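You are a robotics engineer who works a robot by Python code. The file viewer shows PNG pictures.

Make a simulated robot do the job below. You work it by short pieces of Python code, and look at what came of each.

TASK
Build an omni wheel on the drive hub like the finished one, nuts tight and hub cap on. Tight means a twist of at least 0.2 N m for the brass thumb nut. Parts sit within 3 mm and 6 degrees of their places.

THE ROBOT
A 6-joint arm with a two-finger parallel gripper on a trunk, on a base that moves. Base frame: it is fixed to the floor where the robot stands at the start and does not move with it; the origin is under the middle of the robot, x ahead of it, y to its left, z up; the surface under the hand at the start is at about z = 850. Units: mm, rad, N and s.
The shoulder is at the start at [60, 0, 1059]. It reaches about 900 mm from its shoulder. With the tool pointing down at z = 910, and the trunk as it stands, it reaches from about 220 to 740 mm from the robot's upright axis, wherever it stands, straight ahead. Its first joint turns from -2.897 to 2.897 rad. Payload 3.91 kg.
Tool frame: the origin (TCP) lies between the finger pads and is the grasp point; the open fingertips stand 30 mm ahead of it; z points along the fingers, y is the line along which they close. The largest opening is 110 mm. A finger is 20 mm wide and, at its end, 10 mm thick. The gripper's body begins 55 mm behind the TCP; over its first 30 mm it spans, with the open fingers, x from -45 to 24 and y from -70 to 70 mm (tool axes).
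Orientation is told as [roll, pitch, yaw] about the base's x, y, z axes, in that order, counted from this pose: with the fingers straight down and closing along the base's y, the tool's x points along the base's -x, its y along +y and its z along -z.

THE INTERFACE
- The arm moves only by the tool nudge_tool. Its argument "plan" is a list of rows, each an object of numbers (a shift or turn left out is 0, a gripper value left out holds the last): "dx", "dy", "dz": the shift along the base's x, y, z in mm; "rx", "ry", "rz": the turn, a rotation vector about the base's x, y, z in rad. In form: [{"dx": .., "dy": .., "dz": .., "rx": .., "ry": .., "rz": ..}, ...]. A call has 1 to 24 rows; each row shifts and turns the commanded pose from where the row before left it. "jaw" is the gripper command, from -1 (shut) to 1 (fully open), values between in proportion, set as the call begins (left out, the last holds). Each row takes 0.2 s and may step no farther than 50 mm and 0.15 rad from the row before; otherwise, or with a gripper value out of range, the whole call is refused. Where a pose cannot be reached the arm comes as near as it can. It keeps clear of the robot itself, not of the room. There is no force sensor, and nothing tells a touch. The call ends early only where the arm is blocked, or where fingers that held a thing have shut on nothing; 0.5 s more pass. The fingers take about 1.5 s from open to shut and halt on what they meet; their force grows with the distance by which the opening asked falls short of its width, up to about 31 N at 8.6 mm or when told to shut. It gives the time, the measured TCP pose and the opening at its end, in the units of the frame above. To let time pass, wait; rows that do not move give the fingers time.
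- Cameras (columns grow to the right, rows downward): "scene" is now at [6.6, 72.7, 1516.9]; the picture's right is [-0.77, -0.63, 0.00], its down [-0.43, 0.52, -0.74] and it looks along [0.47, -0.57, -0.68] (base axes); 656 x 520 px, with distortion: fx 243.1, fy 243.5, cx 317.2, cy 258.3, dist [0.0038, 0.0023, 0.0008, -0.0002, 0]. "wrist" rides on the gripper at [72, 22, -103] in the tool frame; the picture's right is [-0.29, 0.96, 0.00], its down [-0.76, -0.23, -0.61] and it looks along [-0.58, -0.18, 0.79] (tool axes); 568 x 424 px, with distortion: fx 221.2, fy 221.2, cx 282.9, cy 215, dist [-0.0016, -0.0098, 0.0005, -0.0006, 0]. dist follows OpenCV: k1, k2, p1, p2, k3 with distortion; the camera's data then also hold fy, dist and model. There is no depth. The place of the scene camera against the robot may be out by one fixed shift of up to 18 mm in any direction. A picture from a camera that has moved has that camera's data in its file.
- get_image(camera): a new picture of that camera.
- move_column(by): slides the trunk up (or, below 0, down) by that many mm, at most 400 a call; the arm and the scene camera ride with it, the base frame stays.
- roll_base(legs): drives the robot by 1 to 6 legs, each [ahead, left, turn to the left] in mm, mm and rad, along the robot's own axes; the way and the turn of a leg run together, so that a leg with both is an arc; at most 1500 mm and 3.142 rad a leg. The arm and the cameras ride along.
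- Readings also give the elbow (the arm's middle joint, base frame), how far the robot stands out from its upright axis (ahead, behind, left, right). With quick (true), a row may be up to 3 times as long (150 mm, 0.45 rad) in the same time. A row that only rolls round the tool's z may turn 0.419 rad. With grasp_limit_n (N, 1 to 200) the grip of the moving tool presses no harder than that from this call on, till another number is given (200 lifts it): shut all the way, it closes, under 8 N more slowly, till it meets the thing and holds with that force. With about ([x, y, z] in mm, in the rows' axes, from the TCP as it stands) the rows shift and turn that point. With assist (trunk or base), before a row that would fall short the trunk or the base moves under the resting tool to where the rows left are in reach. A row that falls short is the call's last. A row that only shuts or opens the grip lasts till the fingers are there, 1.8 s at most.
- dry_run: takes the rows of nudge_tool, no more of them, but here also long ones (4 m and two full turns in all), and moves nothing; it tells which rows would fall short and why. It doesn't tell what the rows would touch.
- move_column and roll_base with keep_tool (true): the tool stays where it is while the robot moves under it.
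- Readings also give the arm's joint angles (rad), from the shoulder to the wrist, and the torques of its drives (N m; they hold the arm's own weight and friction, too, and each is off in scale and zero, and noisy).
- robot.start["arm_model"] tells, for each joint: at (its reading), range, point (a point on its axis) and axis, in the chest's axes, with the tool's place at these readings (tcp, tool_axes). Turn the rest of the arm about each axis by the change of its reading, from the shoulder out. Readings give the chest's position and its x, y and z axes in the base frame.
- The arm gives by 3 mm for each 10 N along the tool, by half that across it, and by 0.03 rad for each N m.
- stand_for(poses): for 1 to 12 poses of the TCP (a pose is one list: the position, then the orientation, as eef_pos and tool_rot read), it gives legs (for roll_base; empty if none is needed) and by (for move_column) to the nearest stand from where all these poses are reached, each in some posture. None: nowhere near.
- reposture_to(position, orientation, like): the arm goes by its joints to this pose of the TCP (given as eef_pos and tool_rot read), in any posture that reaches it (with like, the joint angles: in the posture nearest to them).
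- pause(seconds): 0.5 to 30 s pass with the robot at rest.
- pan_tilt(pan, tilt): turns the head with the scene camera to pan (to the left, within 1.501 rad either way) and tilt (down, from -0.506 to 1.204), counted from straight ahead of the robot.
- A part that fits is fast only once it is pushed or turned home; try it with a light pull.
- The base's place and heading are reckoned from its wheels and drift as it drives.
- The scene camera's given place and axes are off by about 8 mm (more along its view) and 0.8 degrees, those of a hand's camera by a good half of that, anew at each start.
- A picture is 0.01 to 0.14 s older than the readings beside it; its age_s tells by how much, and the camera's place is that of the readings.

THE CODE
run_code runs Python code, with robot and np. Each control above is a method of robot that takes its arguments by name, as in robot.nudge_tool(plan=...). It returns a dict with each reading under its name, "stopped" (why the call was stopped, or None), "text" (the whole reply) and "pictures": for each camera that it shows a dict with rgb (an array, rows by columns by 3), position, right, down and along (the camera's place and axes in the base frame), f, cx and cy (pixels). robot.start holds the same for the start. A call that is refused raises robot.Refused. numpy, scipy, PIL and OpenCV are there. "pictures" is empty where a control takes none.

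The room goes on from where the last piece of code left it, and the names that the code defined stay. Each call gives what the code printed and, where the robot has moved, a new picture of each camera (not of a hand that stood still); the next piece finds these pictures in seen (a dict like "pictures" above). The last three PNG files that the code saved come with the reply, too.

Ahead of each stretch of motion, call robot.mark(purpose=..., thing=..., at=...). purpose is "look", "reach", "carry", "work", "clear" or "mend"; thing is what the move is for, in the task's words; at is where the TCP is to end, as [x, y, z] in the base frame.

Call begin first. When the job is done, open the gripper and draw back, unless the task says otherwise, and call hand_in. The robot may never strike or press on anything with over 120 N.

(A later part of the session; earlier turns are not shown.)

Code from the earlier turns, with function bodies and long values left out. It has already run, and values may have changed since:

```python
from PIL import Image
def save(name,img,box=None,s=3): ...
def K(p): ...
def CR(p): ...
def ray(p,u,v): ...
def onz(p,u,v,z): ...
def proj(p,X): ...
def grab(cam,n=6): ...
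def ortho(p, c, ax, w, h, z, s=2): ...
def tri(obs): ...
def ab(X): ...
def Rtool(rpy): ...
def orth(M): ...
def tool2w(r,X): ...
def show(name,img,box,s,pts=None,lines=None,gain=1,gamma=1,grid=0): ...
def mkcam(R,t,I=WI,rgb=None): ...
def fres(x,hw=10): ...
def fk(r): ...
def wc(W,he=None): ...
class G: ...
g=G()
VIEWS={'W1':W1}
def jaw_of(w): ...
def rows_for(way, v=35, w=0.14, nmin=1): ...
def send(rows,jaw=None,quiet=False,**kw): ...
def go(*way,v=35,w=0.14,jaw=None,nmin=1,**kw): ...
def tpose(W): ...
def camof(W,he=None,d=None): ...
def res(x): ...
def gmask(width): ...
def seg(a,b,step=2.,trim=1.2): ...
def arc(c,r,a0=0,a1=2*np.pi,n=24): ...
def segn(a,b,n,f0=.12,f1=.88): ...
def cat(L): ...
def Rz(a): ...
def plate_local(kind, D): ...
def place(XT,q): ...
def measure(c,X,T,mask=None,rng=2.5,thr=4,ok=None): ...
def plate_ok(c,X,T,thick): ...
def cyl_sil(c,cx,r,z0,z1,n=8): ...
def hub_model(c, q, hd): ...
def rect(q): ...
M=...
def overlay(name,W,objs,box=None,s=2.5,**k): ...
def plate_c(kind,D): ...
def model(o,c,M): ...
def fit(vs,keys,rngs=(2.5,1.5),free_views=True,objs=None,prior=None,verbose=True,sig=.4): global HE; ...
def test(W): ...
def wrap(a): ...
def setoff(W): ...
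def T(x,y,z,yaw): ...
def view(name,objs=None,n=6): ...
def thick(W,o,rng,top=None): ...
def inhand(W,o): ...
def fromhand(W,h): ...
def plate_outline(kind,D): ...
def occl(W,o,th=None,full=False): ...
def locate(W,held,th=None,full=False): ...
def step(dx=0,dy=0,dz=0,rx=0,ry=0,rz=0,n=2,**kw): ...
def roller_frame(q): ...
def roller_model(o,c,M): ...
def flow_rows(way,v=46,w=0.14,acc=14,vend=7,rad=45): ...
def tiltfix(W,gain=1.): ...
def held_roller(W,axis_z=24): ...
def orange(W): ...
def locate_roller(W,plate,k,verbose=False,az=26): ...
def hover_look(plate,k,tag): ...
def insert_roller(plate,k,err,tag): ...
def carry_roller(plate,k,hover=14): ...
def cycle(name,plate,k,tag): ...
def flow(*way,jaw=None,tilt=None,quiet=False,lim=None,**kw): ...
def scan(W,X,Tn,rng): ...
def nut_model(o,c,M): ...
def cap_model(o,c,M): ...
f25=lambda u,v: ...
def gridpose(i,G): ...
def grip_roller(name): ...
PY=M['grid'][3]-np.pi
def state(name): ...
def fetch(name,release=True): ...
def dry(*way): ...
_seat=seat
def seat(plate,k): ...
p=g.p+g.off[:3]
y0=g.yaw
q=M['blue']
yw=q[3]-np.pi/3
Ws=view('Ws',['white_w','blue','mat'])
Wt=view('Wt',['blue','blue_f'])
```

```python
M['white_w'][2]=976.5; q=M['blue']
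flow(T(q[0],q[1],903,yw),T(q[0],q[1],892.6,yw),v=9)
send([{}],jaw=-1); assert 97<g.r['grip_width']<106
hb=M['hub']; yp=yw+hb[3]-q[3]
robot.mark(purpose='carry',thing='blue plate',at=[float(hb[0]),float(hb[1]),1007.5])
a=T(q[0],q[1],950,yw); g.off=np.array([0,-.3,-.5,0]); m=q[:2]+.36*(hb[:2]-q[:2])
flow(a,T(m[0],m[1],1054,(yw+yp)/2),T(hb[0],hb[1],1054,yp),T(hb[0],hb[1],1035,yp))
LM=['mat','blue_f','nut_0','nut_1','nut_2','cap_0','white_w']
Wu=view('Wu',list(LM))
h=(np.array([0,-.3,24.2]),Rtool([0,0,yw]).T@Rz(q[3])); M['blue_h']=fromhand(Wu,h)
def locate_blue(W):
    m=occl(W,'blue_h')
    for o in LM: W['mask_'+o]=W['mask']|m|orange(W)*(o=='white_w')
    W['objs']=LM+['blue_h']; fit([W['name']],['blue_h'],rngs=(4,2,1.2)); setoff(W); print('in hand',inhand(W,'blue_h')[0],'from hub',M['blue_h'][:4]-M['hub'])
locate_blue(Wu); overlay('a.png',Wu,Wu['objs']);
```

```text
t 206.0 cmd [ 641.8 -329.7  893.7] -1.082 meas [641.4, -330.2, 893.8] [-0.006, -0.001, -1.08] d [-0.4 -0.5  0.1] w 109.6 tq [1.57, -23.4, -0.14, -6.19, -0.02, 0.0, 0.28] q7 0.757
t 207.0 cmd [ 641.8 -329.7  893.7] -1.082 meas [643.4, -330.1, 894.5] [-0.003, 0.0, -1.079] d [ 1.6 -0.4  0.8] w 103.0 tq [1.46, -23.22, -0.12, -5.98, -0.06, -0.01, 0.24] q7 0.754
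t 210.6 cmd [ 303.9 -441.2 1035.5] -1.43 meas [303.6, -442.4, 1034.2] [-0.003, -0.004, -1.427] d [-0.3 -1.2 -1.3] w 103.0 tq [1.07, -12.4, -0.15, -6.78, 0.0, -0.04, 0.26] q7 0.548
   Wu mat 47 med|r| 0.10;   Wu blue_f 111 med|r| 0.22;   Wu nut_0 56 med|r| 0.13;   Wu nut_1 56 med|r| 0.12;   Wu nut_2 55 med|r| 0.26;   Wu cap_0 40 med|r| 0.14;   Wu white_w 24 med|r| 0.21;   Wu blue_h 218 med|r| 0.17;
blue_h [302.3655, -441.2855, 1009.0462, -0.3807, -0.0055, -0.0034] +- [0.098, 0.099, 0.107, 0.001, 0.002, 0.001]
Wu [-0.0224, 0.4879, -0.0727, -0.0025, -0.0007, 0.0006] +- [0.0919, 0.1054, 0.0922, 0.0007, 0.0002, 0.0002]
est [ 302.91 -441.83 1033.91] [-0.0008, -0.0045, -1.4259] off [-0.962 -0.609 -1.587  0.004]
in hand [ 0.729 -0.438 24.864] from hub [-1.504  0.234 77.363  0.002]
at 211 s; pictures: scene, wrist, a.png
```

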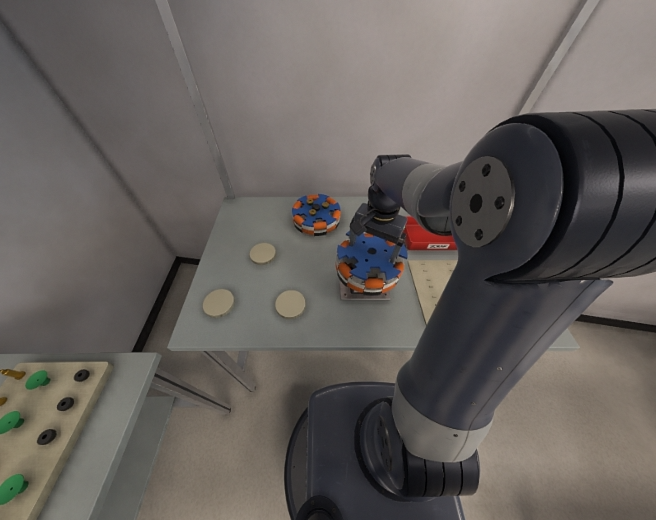

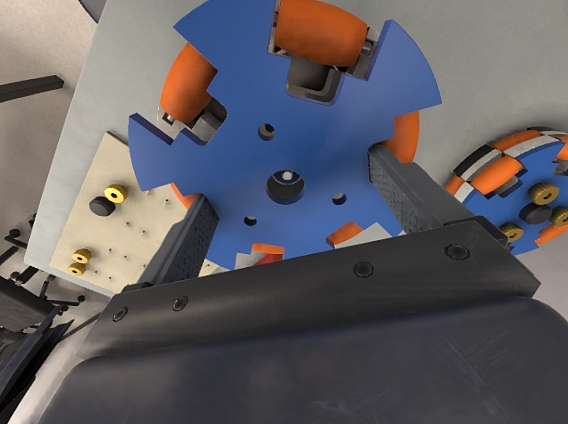

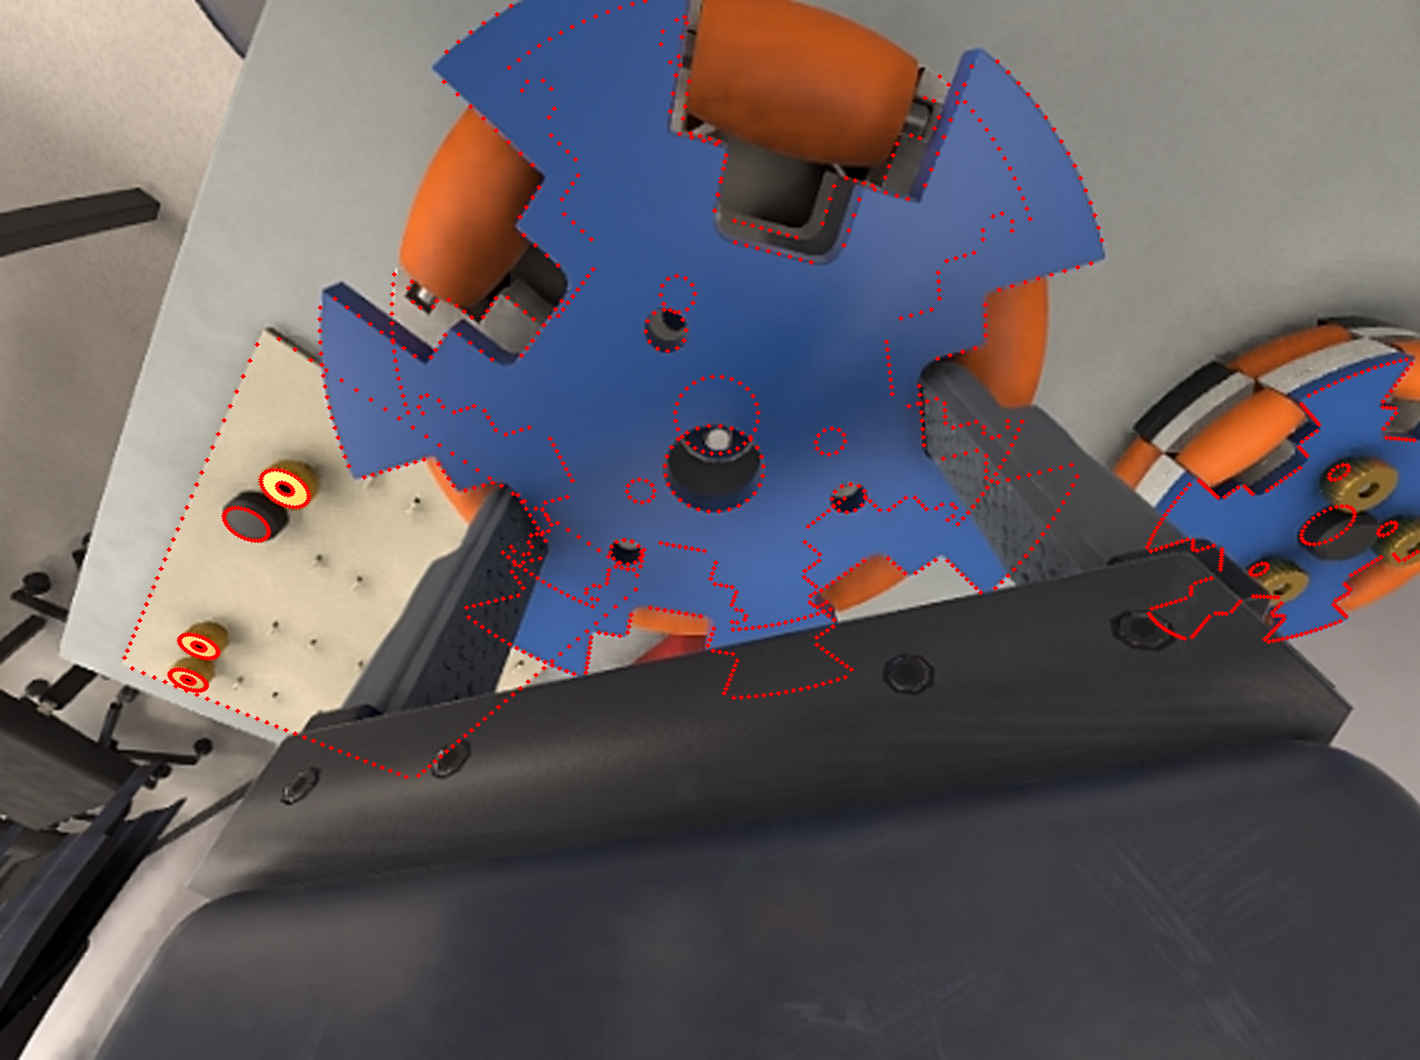

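```python
h=inhand(Wu,'blue_h')
send([dict(dx=1.25,dy=-.3,dz=-1.5,rz=-.002),dict(dz=-2),dict(dz=-2.5),dict(dz=-3.5),dict(dz=-3.5)])
Wv=view('Wv',list(LM)); M['blue_h']=fromhand(Wv,h); locate_blue(Wv); print(M['blue_h'][:4]-M['white_w']); show('a.png',Wv['rgb'],(110,0,460,290),4);
```

```text
t 211.9 cmd [ 305.1 -441.5 1022.5] -1.432 meas [305.8, -442.7, 1021.9] [-0.005, 0.001, -1.432] d [ 0.7 -1.2 -0.6] w 103.0 tq [1.07, -13.26, -0.19, -6.97, 0.33, -0.39, 0.32] q7 0.56
   Wv mat 48 med|r| 0.10;   Wv blue_f 95 med|r| 0.18;   Wv nut_0 56 med|r| 0.11;   Wv nut_1 56 med|r| 0.12;   Wv nut_2 56 med|r| 0.27;   Wv cap_0 40 med|r| 0.15;   Wv white_w 6 med|r| 0.31;   Wv blue_h 219 med|r| 0.23;
blue_h [304.8189, -441.5931, 996.7156, -0.3884, 0.0132, 0.0057] +- [0.153, 0.115, 0.12, 0.001, 0.002, 0.001]
Wv [0.1032, 0.1715, -0.2828, -0.0002, 0.0005, -0.0012] +- [0.1522, 0.1234, 0.1063, 0.0007, 0.0003, 0.0002]
est [ 305.4  -442.18 1021.51] [-0.0047, -0.0001, -1.4331] off [ 0.284 -0.66  -0.988 -0.001]
in hand [ 0.663 -0.382 24.798] from hub [ 0.95  -0.073 65.033 -0.005]
[ 1.572  0.381 20.216 -0.006]
at 212 s; pictures: scene, wrist, a.png
```

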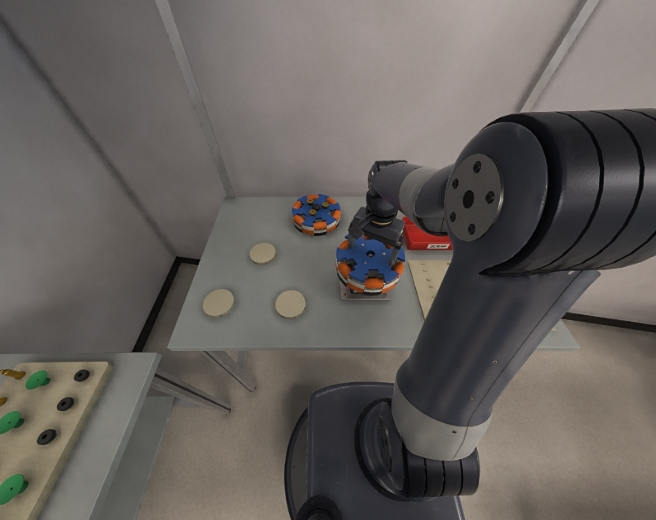

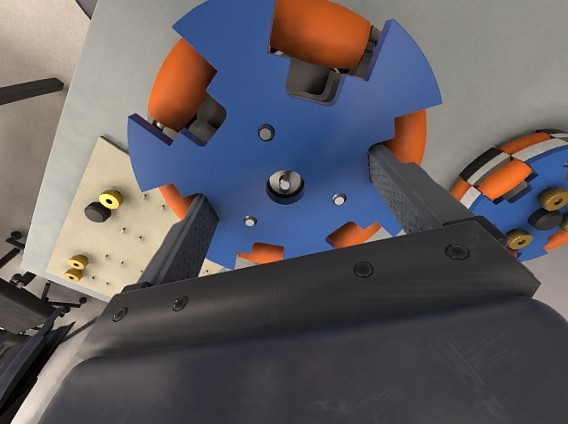

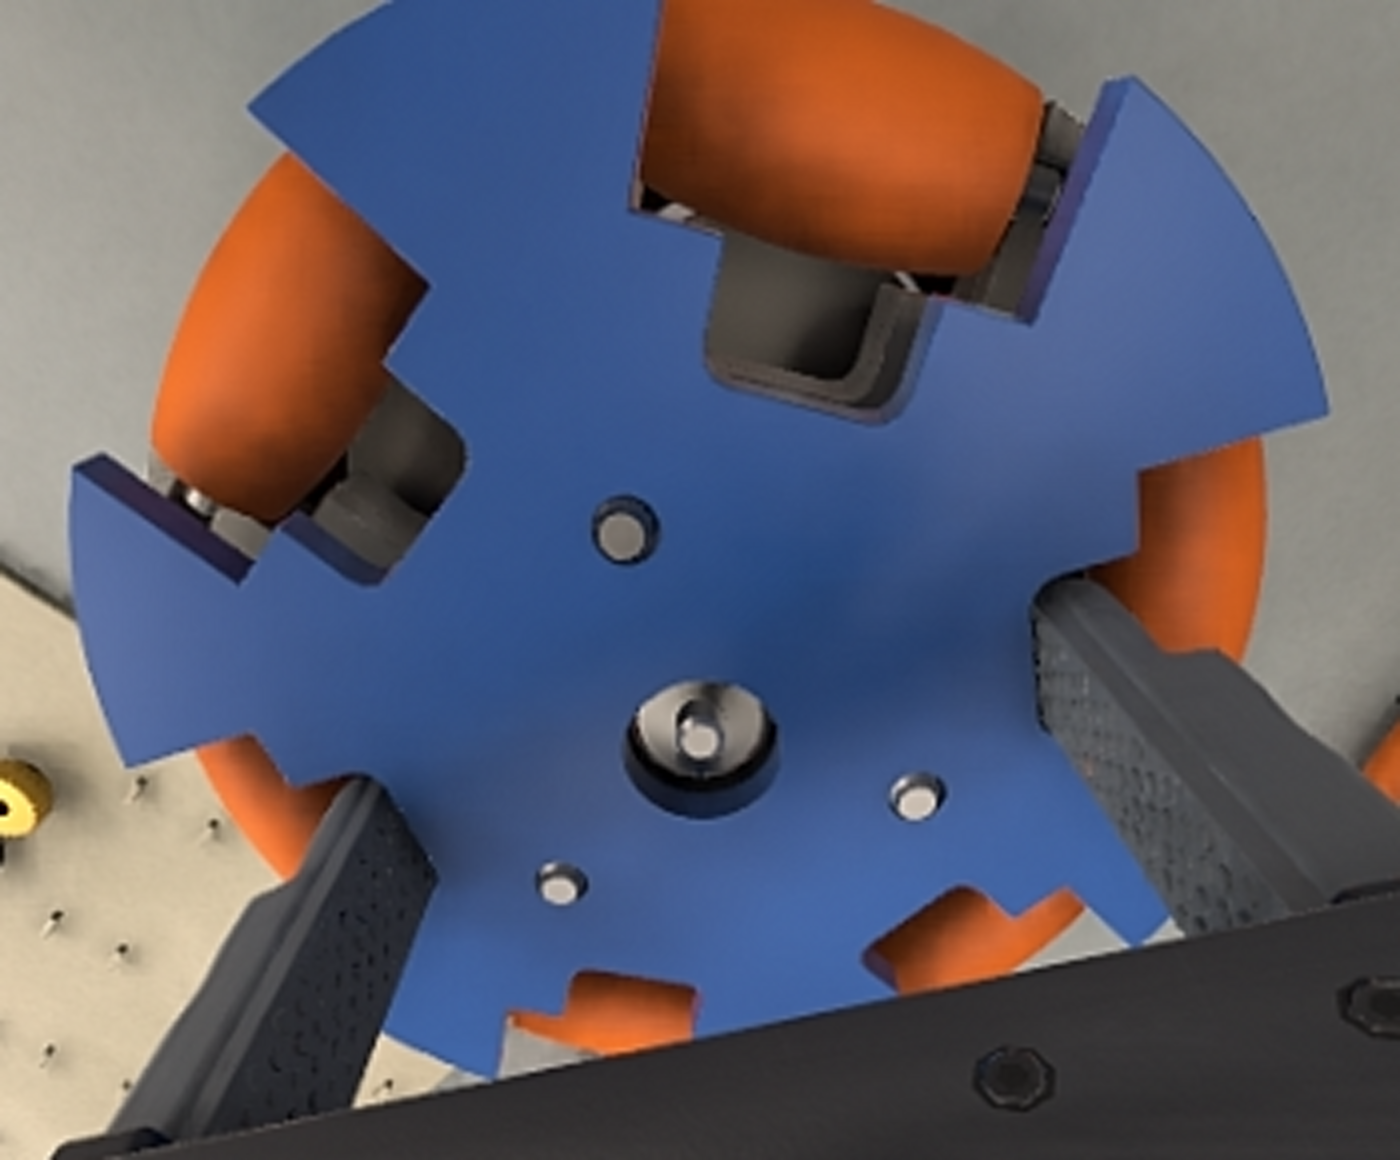

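```python
h=inhand(Wv,'blue_h')
send([dict(dx=-1.2,dy=-.2,dz=-1.5,rz=.005),dict(dz=-2),dict(dz=-3),dict(dz=-3),dict(dz=-3),dict(dz=-2)])
Ww=view('Ww',list(LM)); M['blue_h']=fromhand(Ww,h); locate_blue(Ww); print(M['blue_h'][:4]-M['white_w']); overlay('a.png',Ww,['blue_h'],(110,0,460,290),4);S=grab('scene'); show('b.png',S['rgb'],(320,200,430,310),9);
```

```text
t 213.4 cmd [ 303.9 -441.7 1008. ] -1.427 meas [303.8, -443.0, 1012.4] [0.002, -0.006, -1.426] d [-0.1 -1.3  4.4] w 103.0 tq [1.5, -6.5, 0.02, -2.3, 0.32, -0.1, 0.13] q7 0.552
   Ww mat 49 med|r| 0.12;   Ww blue_f 84 med|r| 0.15;   Ww nut_0 55 med|r| 0.09;   Ww nut_1 56 med|r| 0.15;   Ww nut_2 56 med|r| 0.24;   Ww cap_0 40 med|r| 0.11;   Ww blue_h 216 med|r| 0.17;
blue_h [304.212, -441.162, 987.8904, -0.3815, -0.0364, -0.0096] +- [0.228, 0.13, 0.124, 0.001, 0.002, 0.001]
Ww [0.6638, 0.753, -0.3431, 0.0002, -0.0, -0.0005] +- [0.2331, 0.1437, 0.1116, 0.0009, 0.0004, 0.0003]
est [ 304.72 -441.8  1012.67] [0.0013, -0.0047, -1.426] off [ 0.804 -0.082  4.673  0.001]
in hand [ 0.824 -0.447 24.779] from hub [ 0.343  0.358 56.208  0.002]
[ 0.965  0.812 11.39   0.001]
at 213 s; pictures: scene, wrist, a.png, b.png
```

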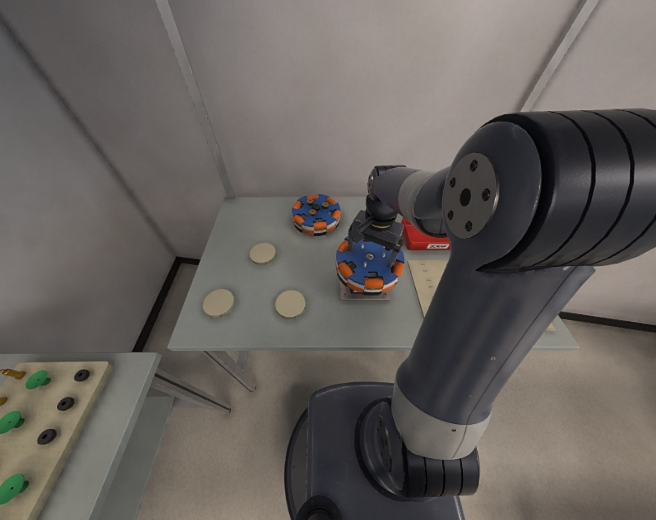

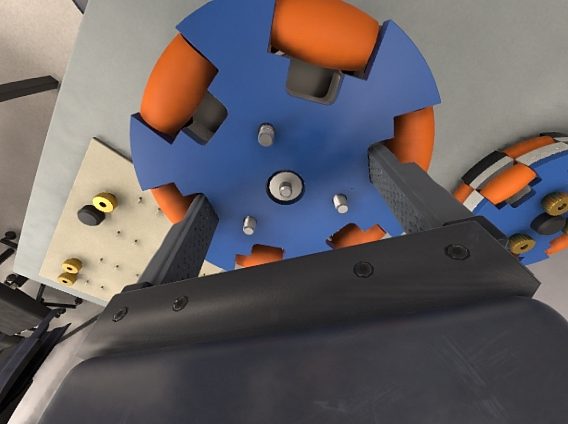

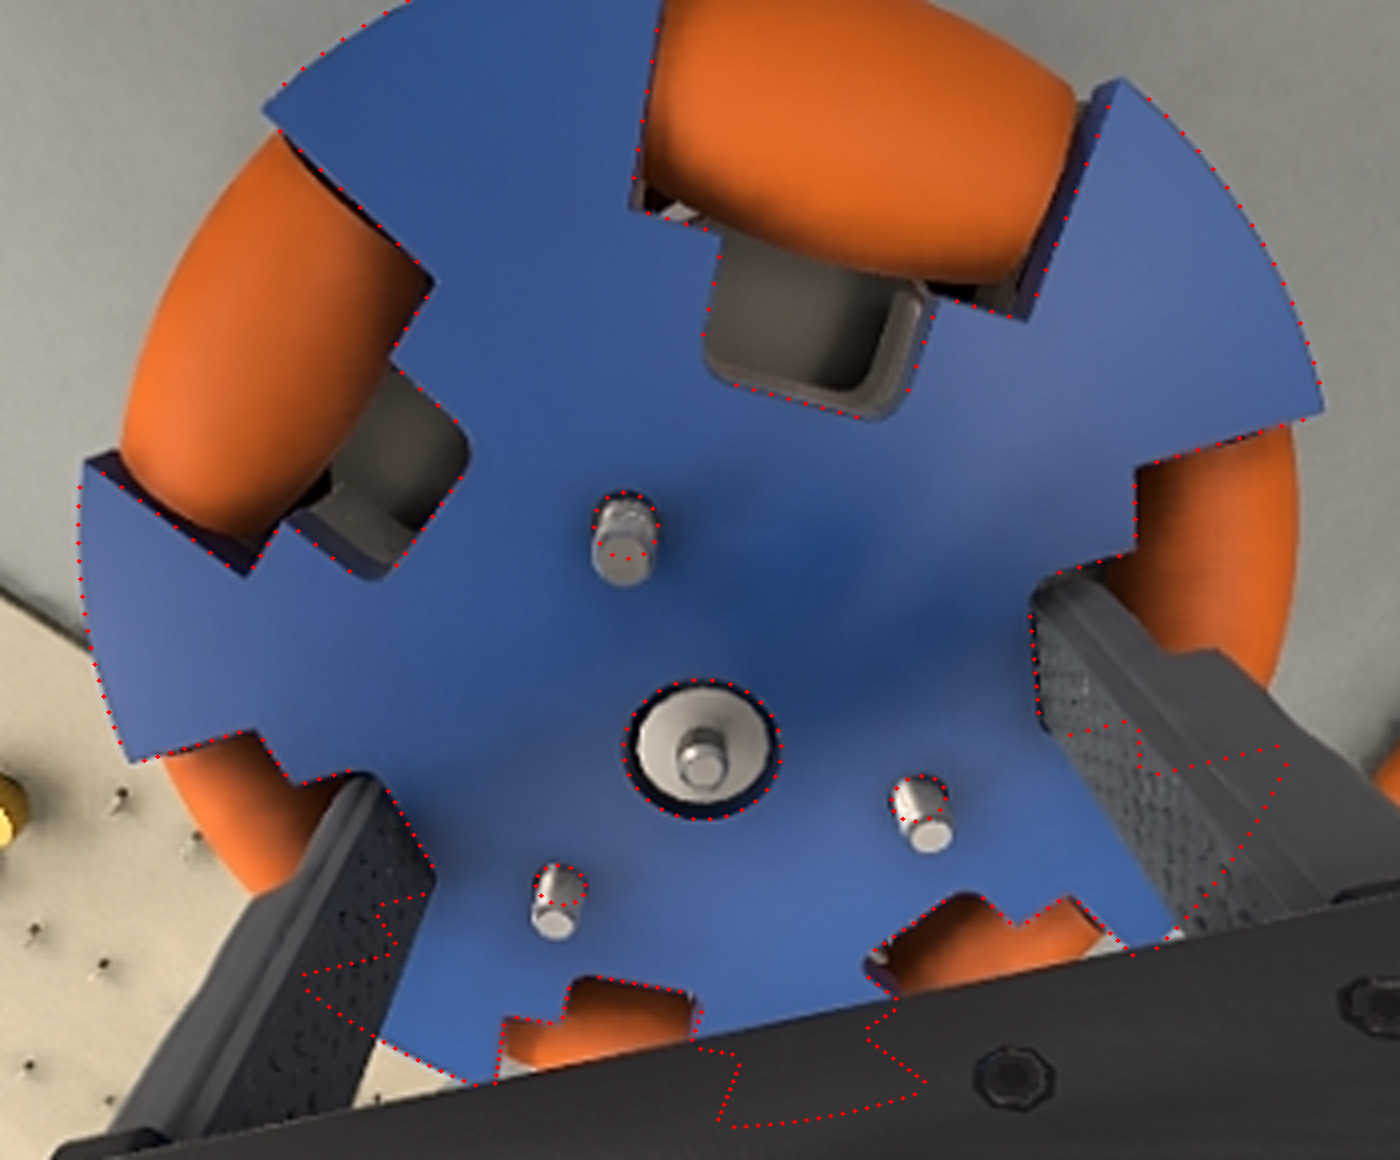

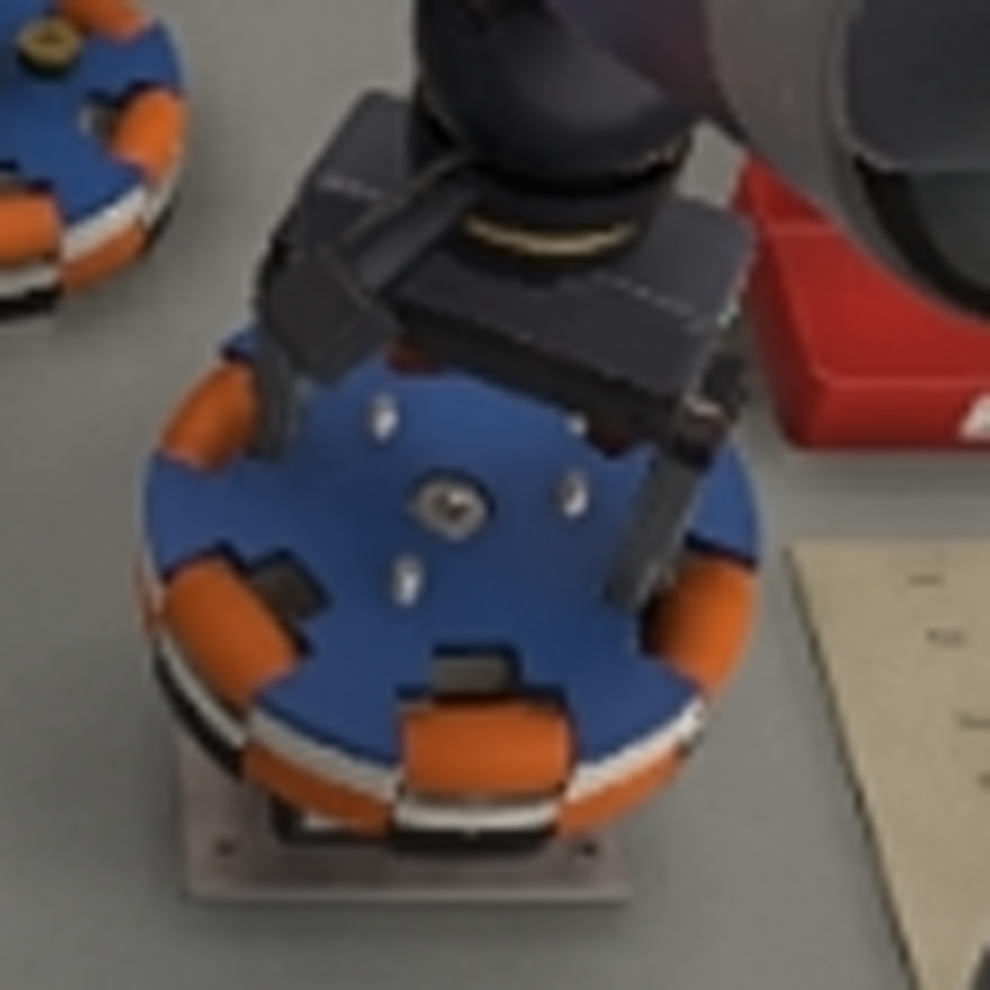

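```python
ax=[]
for k in range(6):
    P,ps,th=seat('white_w',k); n='rol_u%d'%k; q0=np.r_[P[:2],973.6,ps,0]; M[n]=q0.copy(); t=np.array([-np.sin(th),np.cos(th),0])
    if k!=2: fit(['Ws'],[n],objs=[n],free_views=False,verbose=False,prior=lambda m:(m[n]-q0)/[2,2,.1,.02,.005])
    else: M[n][:2]+=[.87,.39]
    q=M['blue_h']; Pb=q[:3]+80*np.array([np.cos(q[3]+np.pi/6+k*np.pi/3),np.sin(q[3]+np.pi/6+k*np.pi/3),0]); ax.append((t,(M[n][:3]-Pb)@t))
    print(k,round(np.degrees(th)),'axial in white %.2f'%((M[n][:3]-P)@t),'axial in blue %.2f'%ax[-1][1])
A=np.array([[t[0],t[1],80] for t,a in ax]); b=np.array([a for t,a in ax]); x=np.linalg.lstsq(A,b,rcond=None)[0]; print(x,b-A@x)
show('a.png',Ww['rgb'],(220,160,410,285),7,gamma=.8);
```

```text
0 8 axial in white 0.73 axial in blue -0.04
1 68 axial in white -0.25 axial in blue 0.24
2 128 axial in white -0.93 axial in blue 0.23
3 -172 axial in white -0.17 axial in blue 0.39
4 -112 axial in white -0.64 axial in blue -1.34
5 -52 axial in white 0.70 axial in blue -0.67
[-0.702 -0.131 -0.002] [ 0.187 -0.165 -0.207  0.558 -0.537  0.164]
at 213 s; pictures: a.png
```

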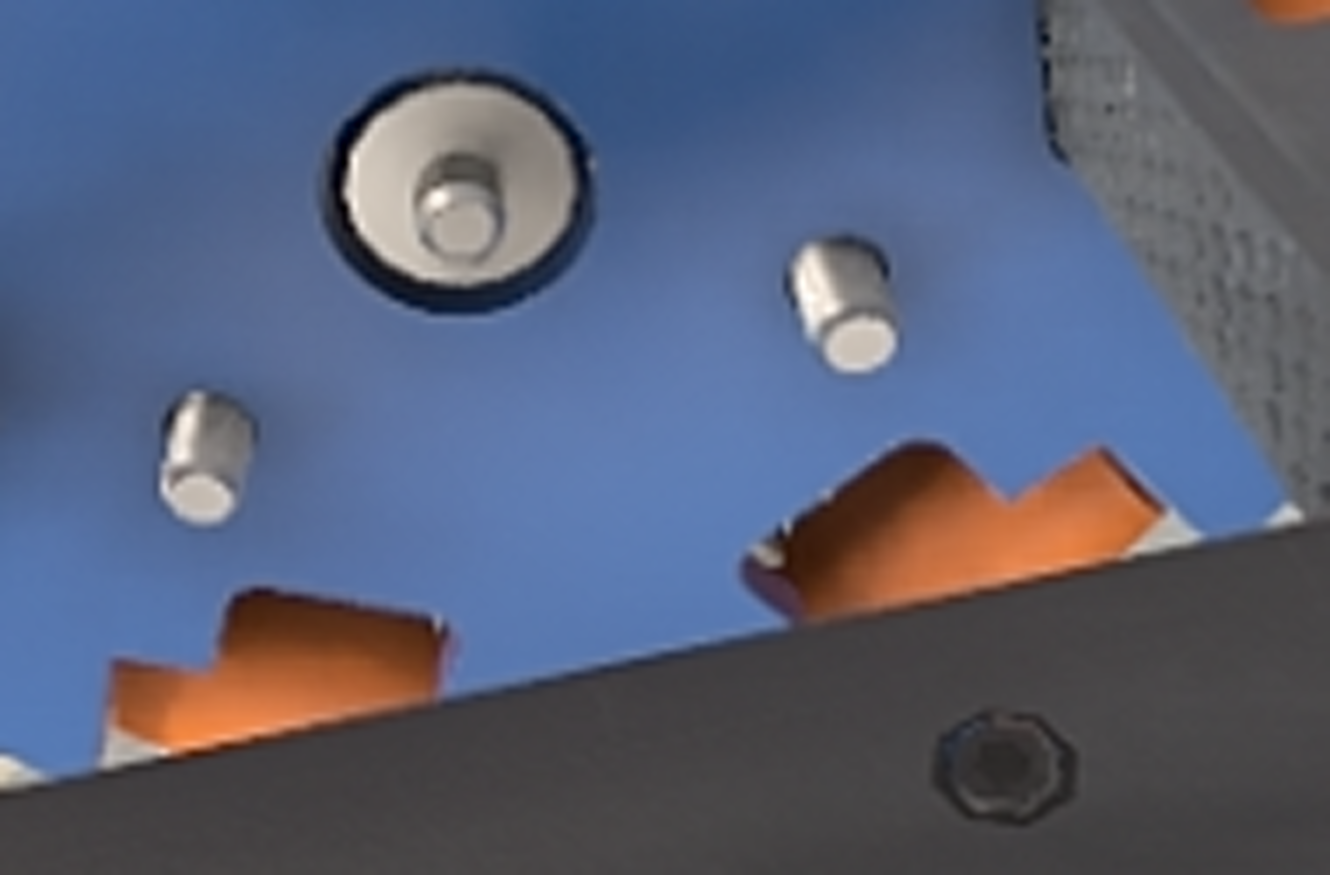

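```python
robot.mark(purpose='mend',thing='blue plate',at=[303.7,-442.1,1008.3])
h=inhand(Ww,'blue_h')
send([dict(dz=3),dict(dz=2.5),dict(dx=-1.0,dy=-.35,rz=-.005),{},dict(dz=-2),dict(dz=-2),dict(dz=-1.5)])
Wx=view('Wx',list(LM)); M['blue_h']=fromhand(Wx,h); locate_blue(Wx); locate_blue(Wx); print(M['blue_h'][:4]-M['white_w']); overlay('a.png',Wx,['blue_h'],(110,0,460,290),4);
```

```text
t 215.0 cmd [ 302.9 -442.1 1008. ] -1.432 meas [302.8, -442.0, 1011.4] [0.001, -0.002, -1.435] d [-0.1  0.1  3.4] w 103.0 tq [2.37, -9.72, -0.07, -3.65, -0.07, 0.07, 0.09] q7 0.553
   Wx mat 49 med|r| 0.13;   Wx blue_f 83 med|r| 0.18;   Wx nut_0 56 med|r| 0.13;   Wx nut_1 56 med|r| 0.17;   Wx nut_2 55 med|r| 0.24;   Wx cap_0 40 med|r| 0.10;   Wx blue_h 215 med|r| 0.15;
blue_h [303.278, -441.8809, 984.7813, -0.388, -0.003, -0.0029] +- [0.232, 0.133, 0.124, 0.001, 0.002, 0.001]
Wx [0.6401, -0.7866, -0.6616, -0.0004, -0.0003, 0.0008] +- [0.2373, 0.1479, 0.1125, 0.0009, 0.0004, 0.0003]
est [ 303.72 -442.46 1009.63] [0.0007, -0.0017, -1.433] off [ 0.798 -0.392  1.63  -0.001]
in hand [ 0.679 -0.371 24.847] from hub [-0.591 -0.361 53.098 -0.005]
   Wx mat 49 med|r| 0.13;   Wx blue_f 82 med|r| 0.17;   Wx nut_0 56 med|r| 0.13;   Wx nut_1 56 med|r| 0.18;   Wx nut_2 56 med|r| 0.24;   Wx cap_0 40 med|r| 0.10;   Wx blue_h 215 med|r| 0.15;
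blue_h [303.2958, -441.8686, 984.7908, -0.388, -0.0029, -0.0028] +- [0.231, 0.133, 0.123, 0.001, 0.002, 0.001]
Wx [0.6623, -0.7782, -0.6488, -0.0004, -0.0003, 0.0008] +- [0.2369, 0.1476, 0.1118, 0.0009, 0.0004, 0.0003]
est [ 303.74 -442.45 1009.64] [0.0007, -0.0017, -1.433] off [ 0.82  -0.384  1.643 -0.001]
in hand [ 0.682 -0.375 24.851] from hub [-0.573 -0.349 53.108 -0.005]
[ 0.049  0.106  8.291 -0.005]
at 215 s; pictures: scene, wrist, a.png
```

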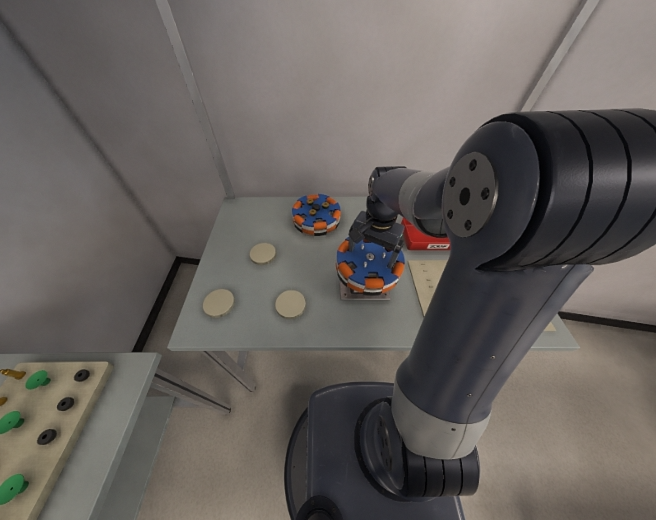

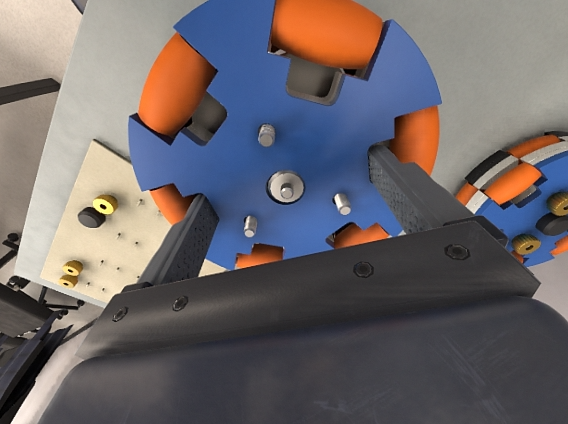

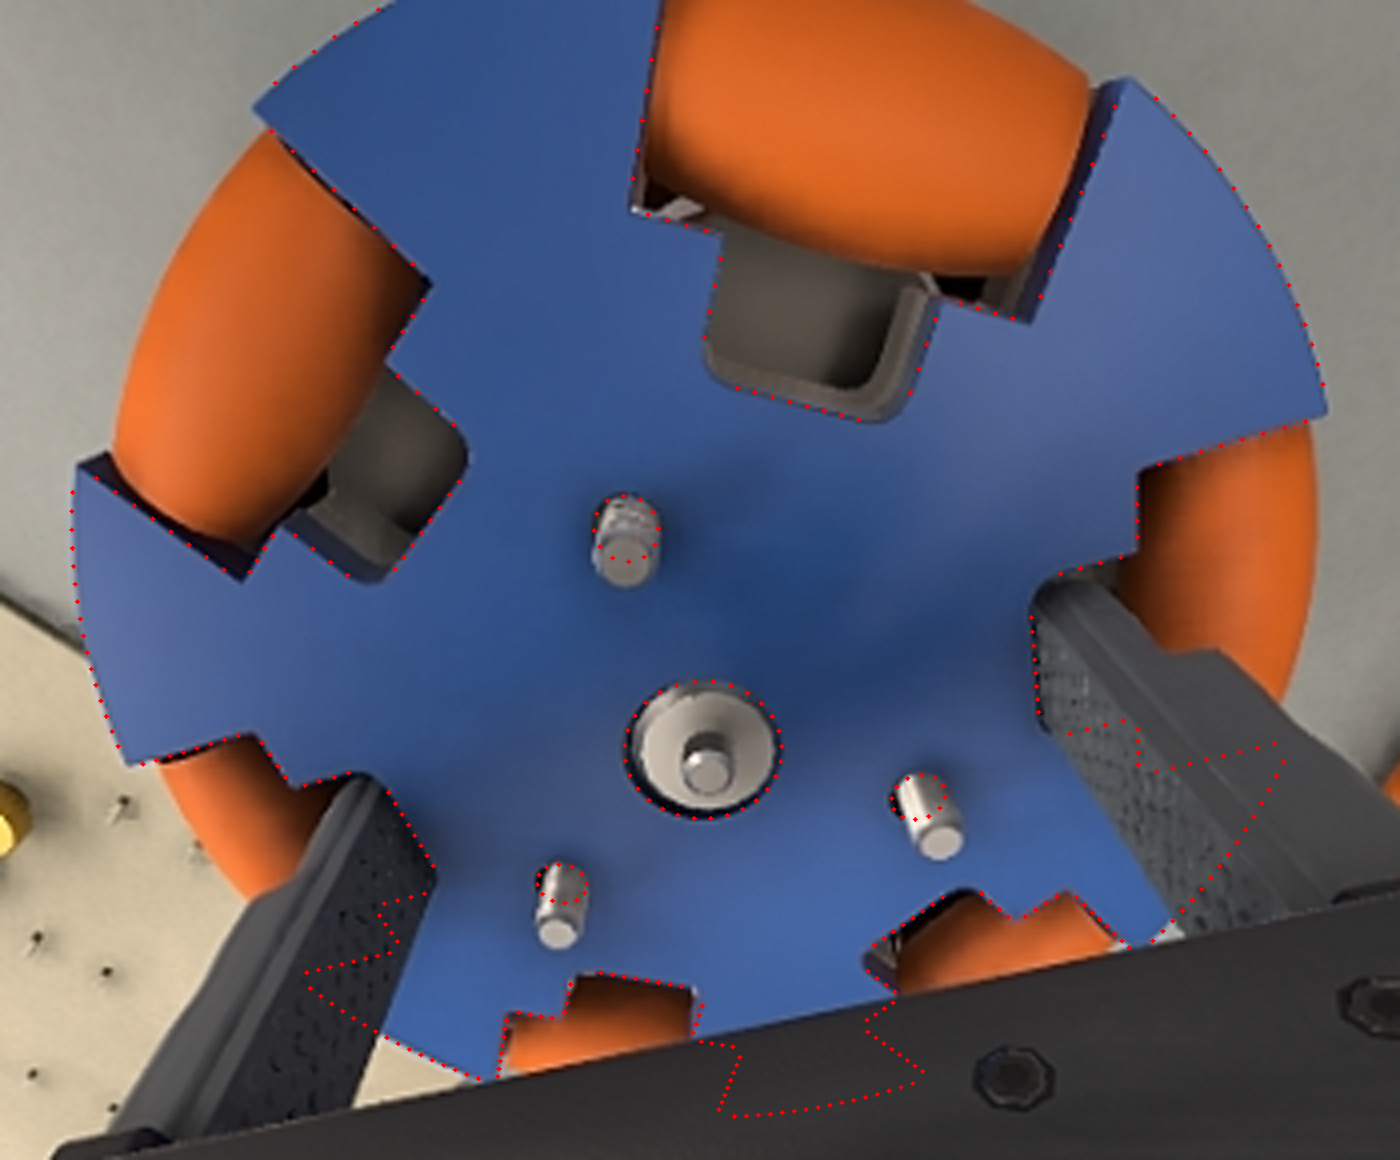

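```python
p=g.p+g.off[:3]
robot.mark(purpose='clear',thing='blue plate',at=[float(p[0]),float(p[1]),1050.])
send([{}],jaw=jaw_of(109)); assert g.r['grip_width']>107
flow(T(p[0],p[1],1050,g.yaw+g.off[3]),vend=18,acc=10)
M['blue_w']=M['blue_h'].copy(); LM=['mat','blue_f','nut_0','nut_1','nut_2','cap_0']
Wy=view('Wy',LM+['blue_w']); fit(['Wy'],['blue_w'],rngs=(4,2,1.2)); setoff(Wy); print(M['blue_w'][:4]-M['hub'])
overlay('a.png',Wy,['blue_w']+['rol_u%d'%k for k in range(6)],(130,0,430,270),4.5);S=grab('scene'); show('b.png',S['rgb'],(280,185,420,310),8);
```

```text
t 216.0 cmd [ 302.9 -442.1 1008. ] -1.432 meas [304.1, -441.8, 1008.2] [0.001, -0.002, -1.435] d [1.2 0.3 0.2] w 109.0 tq [1.1, -12.18, -0.12, -5.73, -0.05, 0.09, 0.31] q7 0.553
t 217.0 cmd [ 302.9 -442.1 1048.4] -1.432 meas [302.1, -442.1, 1047.8] [0.001, -0.002, -1.435] d [-0.8 -0.  -0.6] w 109.0 tq [1.57, -12.01, -0.03, -6.37, -0.02, 0.1, 0.19] q7 0.552
   Wy mat 75 med|r| 0.15;   Wy blue_f 113 med|r| 0.18;   Wy nut_0 56 med|r| 0.14;   Wy nut_1 56 med|r| 0.10;   Wy nut_2 56 med|r| 0.22;   Wy cap_0 40 med|r| 0.09;   Wy blue_w 279 med|r| 0.14;
blue_w [303.2284, -441.9298, 984.6589, -0.3885, 0.0018, -0.0034] +- [0.218, 0.136, 0.135, 0.001, 0.002, 0.002]
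Wy [0.3806, -0.0324, -0.9638, -0.0001, 0.0002, 0.001] +- [0.2385, 0.1819, 0.1172, 0.001, 0.0004, 0.0003]
est [ 302.54 -442.27 1046.69] [0.0001, -0.0016, -1.433] off [-0.375 -0.198 -1.67  -0.001]
[-0.641 -0.41  52.976 -0.005]
at 217 s; pictures: scene, wrist, a.png, b.png
```

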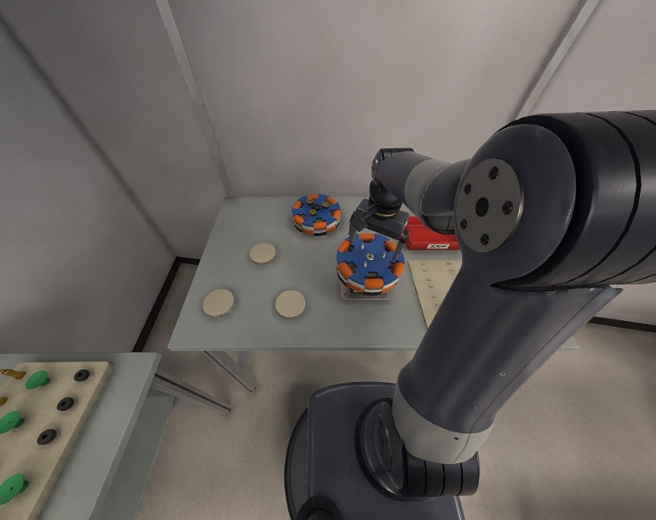

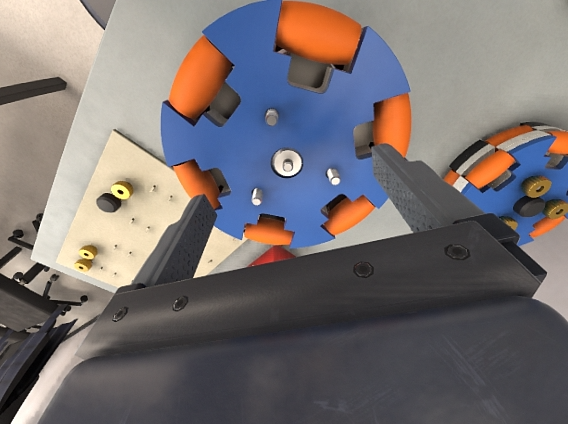

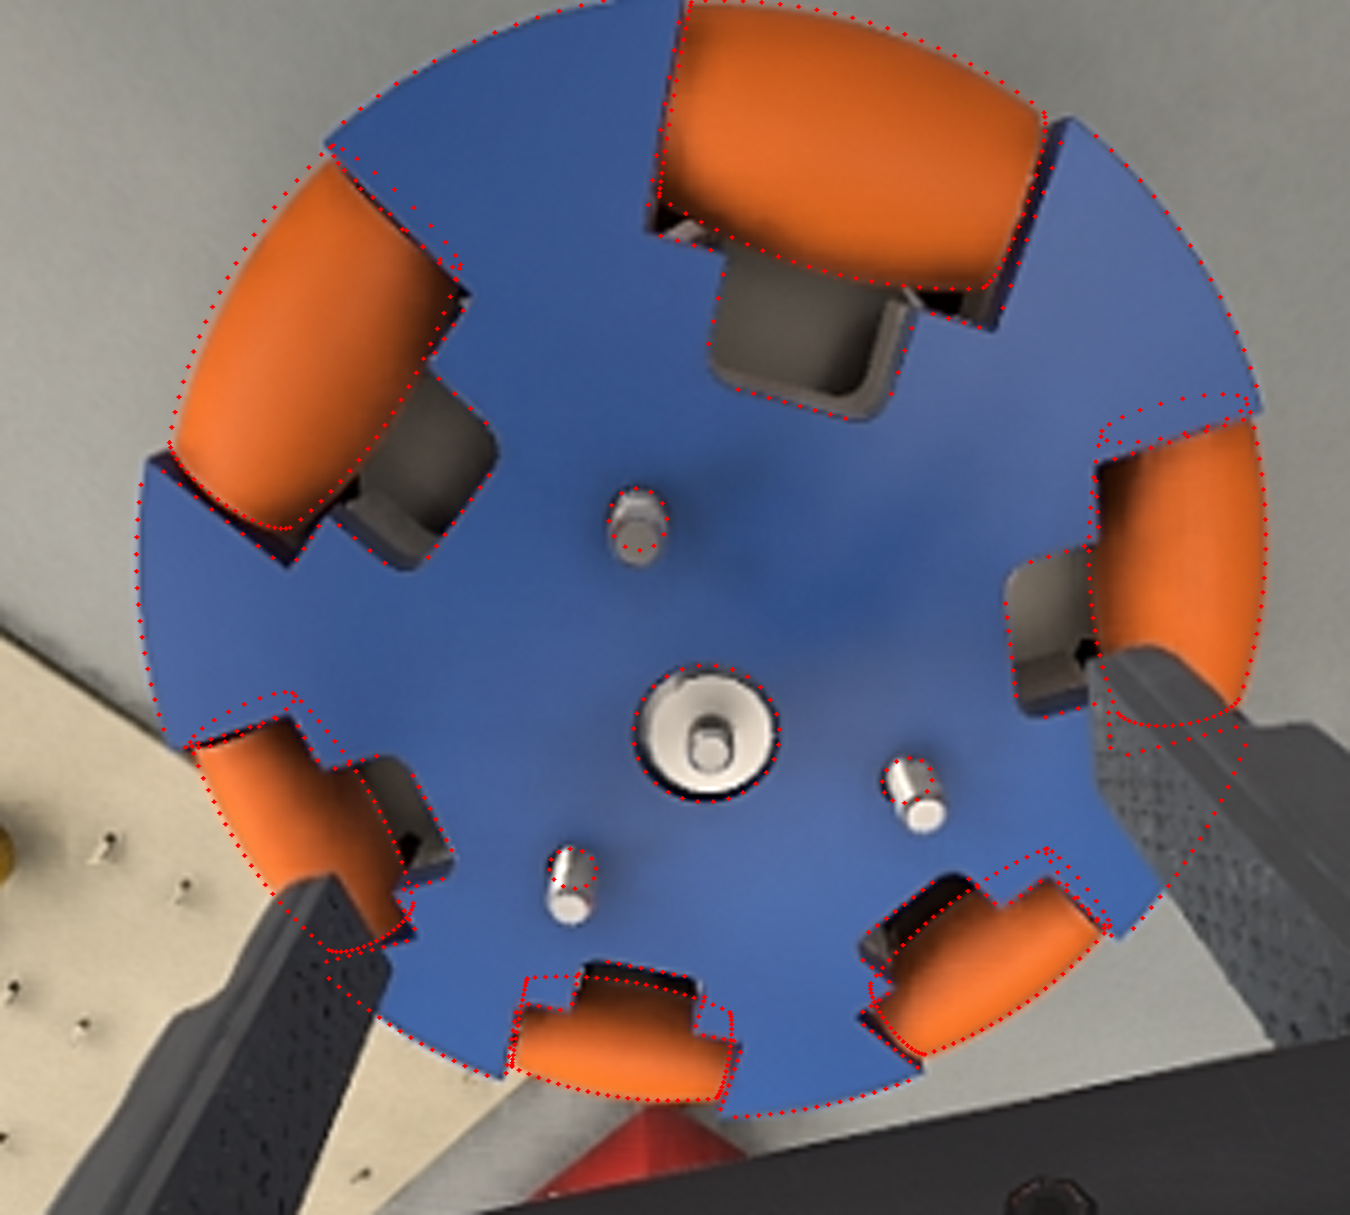

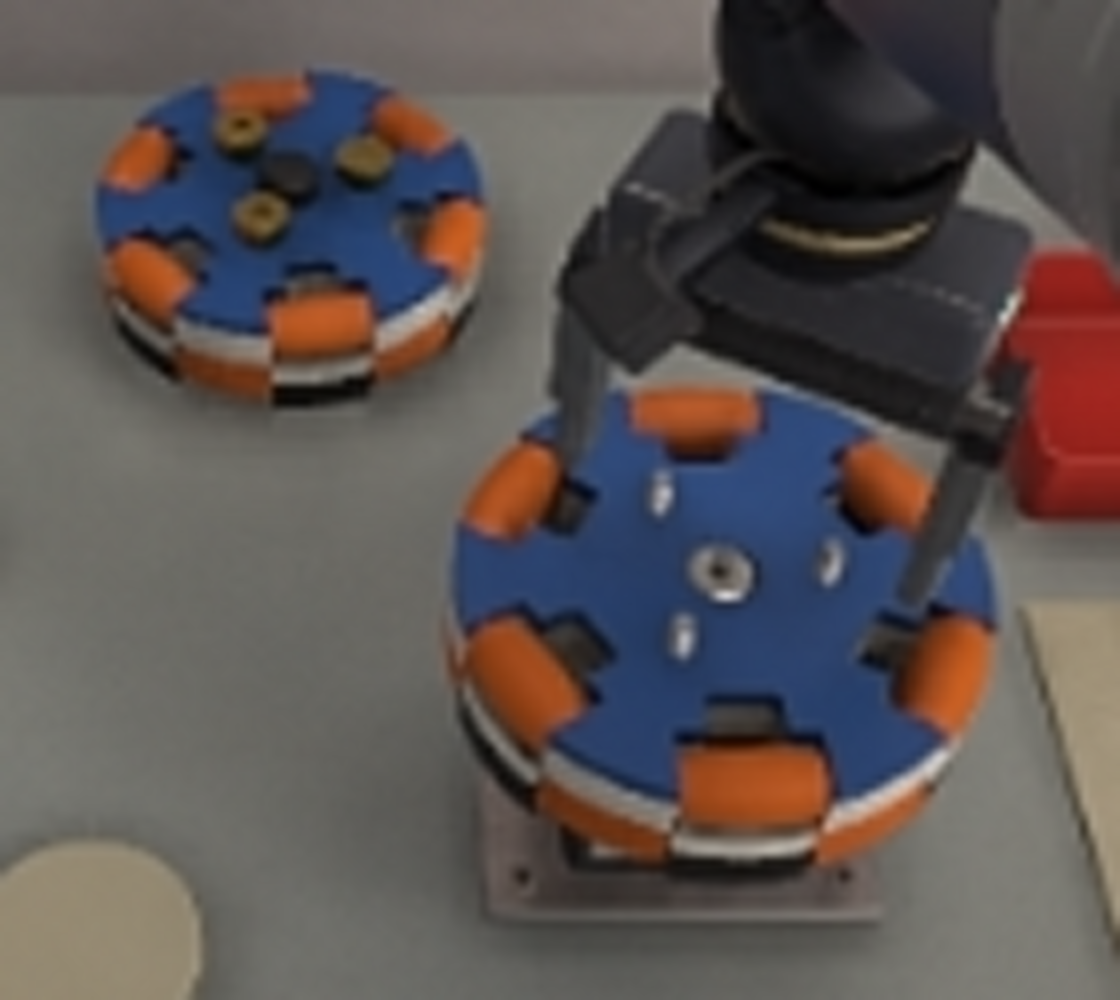

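```python
qf=M['blue_f']; vs=['Wk','Wl','Wh','Hw0','Wy','Wr']
Hw0=VIEWS['Hw0']; Hw0['objs']=['white_w','blue','blue_f']; fit(['Hw0'],[],verbose=False)
rng=np.arange(-28,-4,.5)
X,Tn=place(cat([arc((36*np.cos(k*2*np.pi/3),36*np.sin(k*2*np.pi/3),0),r,n=n) for k in range(3) for r,n in ((12.36,40),(4.1,16))]),qf)
sc=sum(scan(VIEWS[v],X,Tn,rng) for v in vs); print('nut top',list(zip((-rng).tolist(),sc.round().tolist())))
X,Tn=place(arc((0,0,0),12.05,n=40),qf)
sc=sum(scan(VIEWS[v],X,Tn,rng) for v in vs); print('cap top',list(zip((-rng).tolist(),sc.round().tolist())))
def crop(W,X,r=30,s=7,**k):
    u,v=proj(camof(W),X)[0]; u=int(np.clip(u,r,568-r)); v=int(np.clip(v,r,424-r)); return show(None,W['rgb'],(u-r,v-r,u+r,v+r),s,**k)
ims=[crop(VIEWS[v],X,gamma=.7) for v,X in [('Wk',qf[:3]+[0,0,10]),('Hw0',qf[:3]+[0,0,10]),('Wm',qf[:3]+[0,0,10]),('Prol_7',M['nut_2']),('Prol_11',M['nut_1']),('Prol_9',M['cap_0']),('Prol_5',M['cap_0']),('Prol_5',M['nut_0']),('Prol_3',M['nut_1'])]]
Image.fromarray(np.vstack([np.hstack(ims[i:i+3]) for i in (0,3,6)])).save('a.png')
```

```text
nut top [(28.0, 57.0), (27.5, 58.0), (27.0, 47.0), (26.5, 47.0), (26.0, 49.0), (25.5, 57.0), (25.0, 40.0), (24.5, 31.0), (24.0, 39.0), (23.5, 37.0), (23.0, 41.0), (22.5, 62.0), (22.0, 85.0), (21.5, 60.0), (21.0, 55.0), (20.5, 58.0), (20.0, 60.0), (19.5, 50.0), (19.0, 57.0), (18.5, 60.0), (18.0, 69.0), (17.5, 118.0), (17.0, 190.0), (16.5, 287.0), (16.0, 240.0), (15.5, 162.0), (15.0, 145.0), (14.5, 81.0), (14.0, 66.0), (13.5, 58.0), (13.0, 87.0), (12.5, 88.0), (12.0, 77.0), (11.5, 93.0), (11.0, 105.0), (10.5, 104.0), (10.0, 98.0), (9.5, 99.0), (9.0, 95.0), (8.5, 89.0), (8.0, 91.0), (7.5, 98.0), (7.0, 109.0), (6.5, 127.0), (6.0, 161.0), (5.5, 180.0), (5.0, 159.0), (4.5, 138.0)]
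cap top [(28.0, 22.0), (27.5, 25.0), (27.0, 21.0), (26.5, 25.0), (26.0, 24.0), (25.5, 23.0), (25.0, 25.0), (24.5, 22.0), (24.0, 20.0), (23.5, 27.0), (23.0, 18.0), (22.5, 12.0), (22.0, 9.0), (21.5, 9.0), (21.0, 8.0), (20.5, 9.0), (20.0, 7.0), (19.5, 6.0), (19.0, 5.0), (18.5, 6.0), (18.0, 6.0), (17.5, 8.0), (17.0, 10.0), (16.5, 12.0), (16.0, 23.0), (15.5, 48.0), (15.0, 110.0), (14.5, 94.0), (14.0, 35.0), (13.5, 11.0), (13.0, 5.0), (12.5, 4.0), (12.0, 4.0), (11.5, 5.0), (11.0, 6.0), (10.5, 6.0), (10.0, 7.0), (9.5, 28.0), (9.0, 47.0), (8.5, 31.0), (8.0, 23.0), (7.5, 16.0), (7.0, 11.0), (6.5, 9.0), (6.0, 8.0), (5.5, 10.0), (5.0, 13.0), (4.5, 17.0)]
at 217 s; pictures: a.png
```

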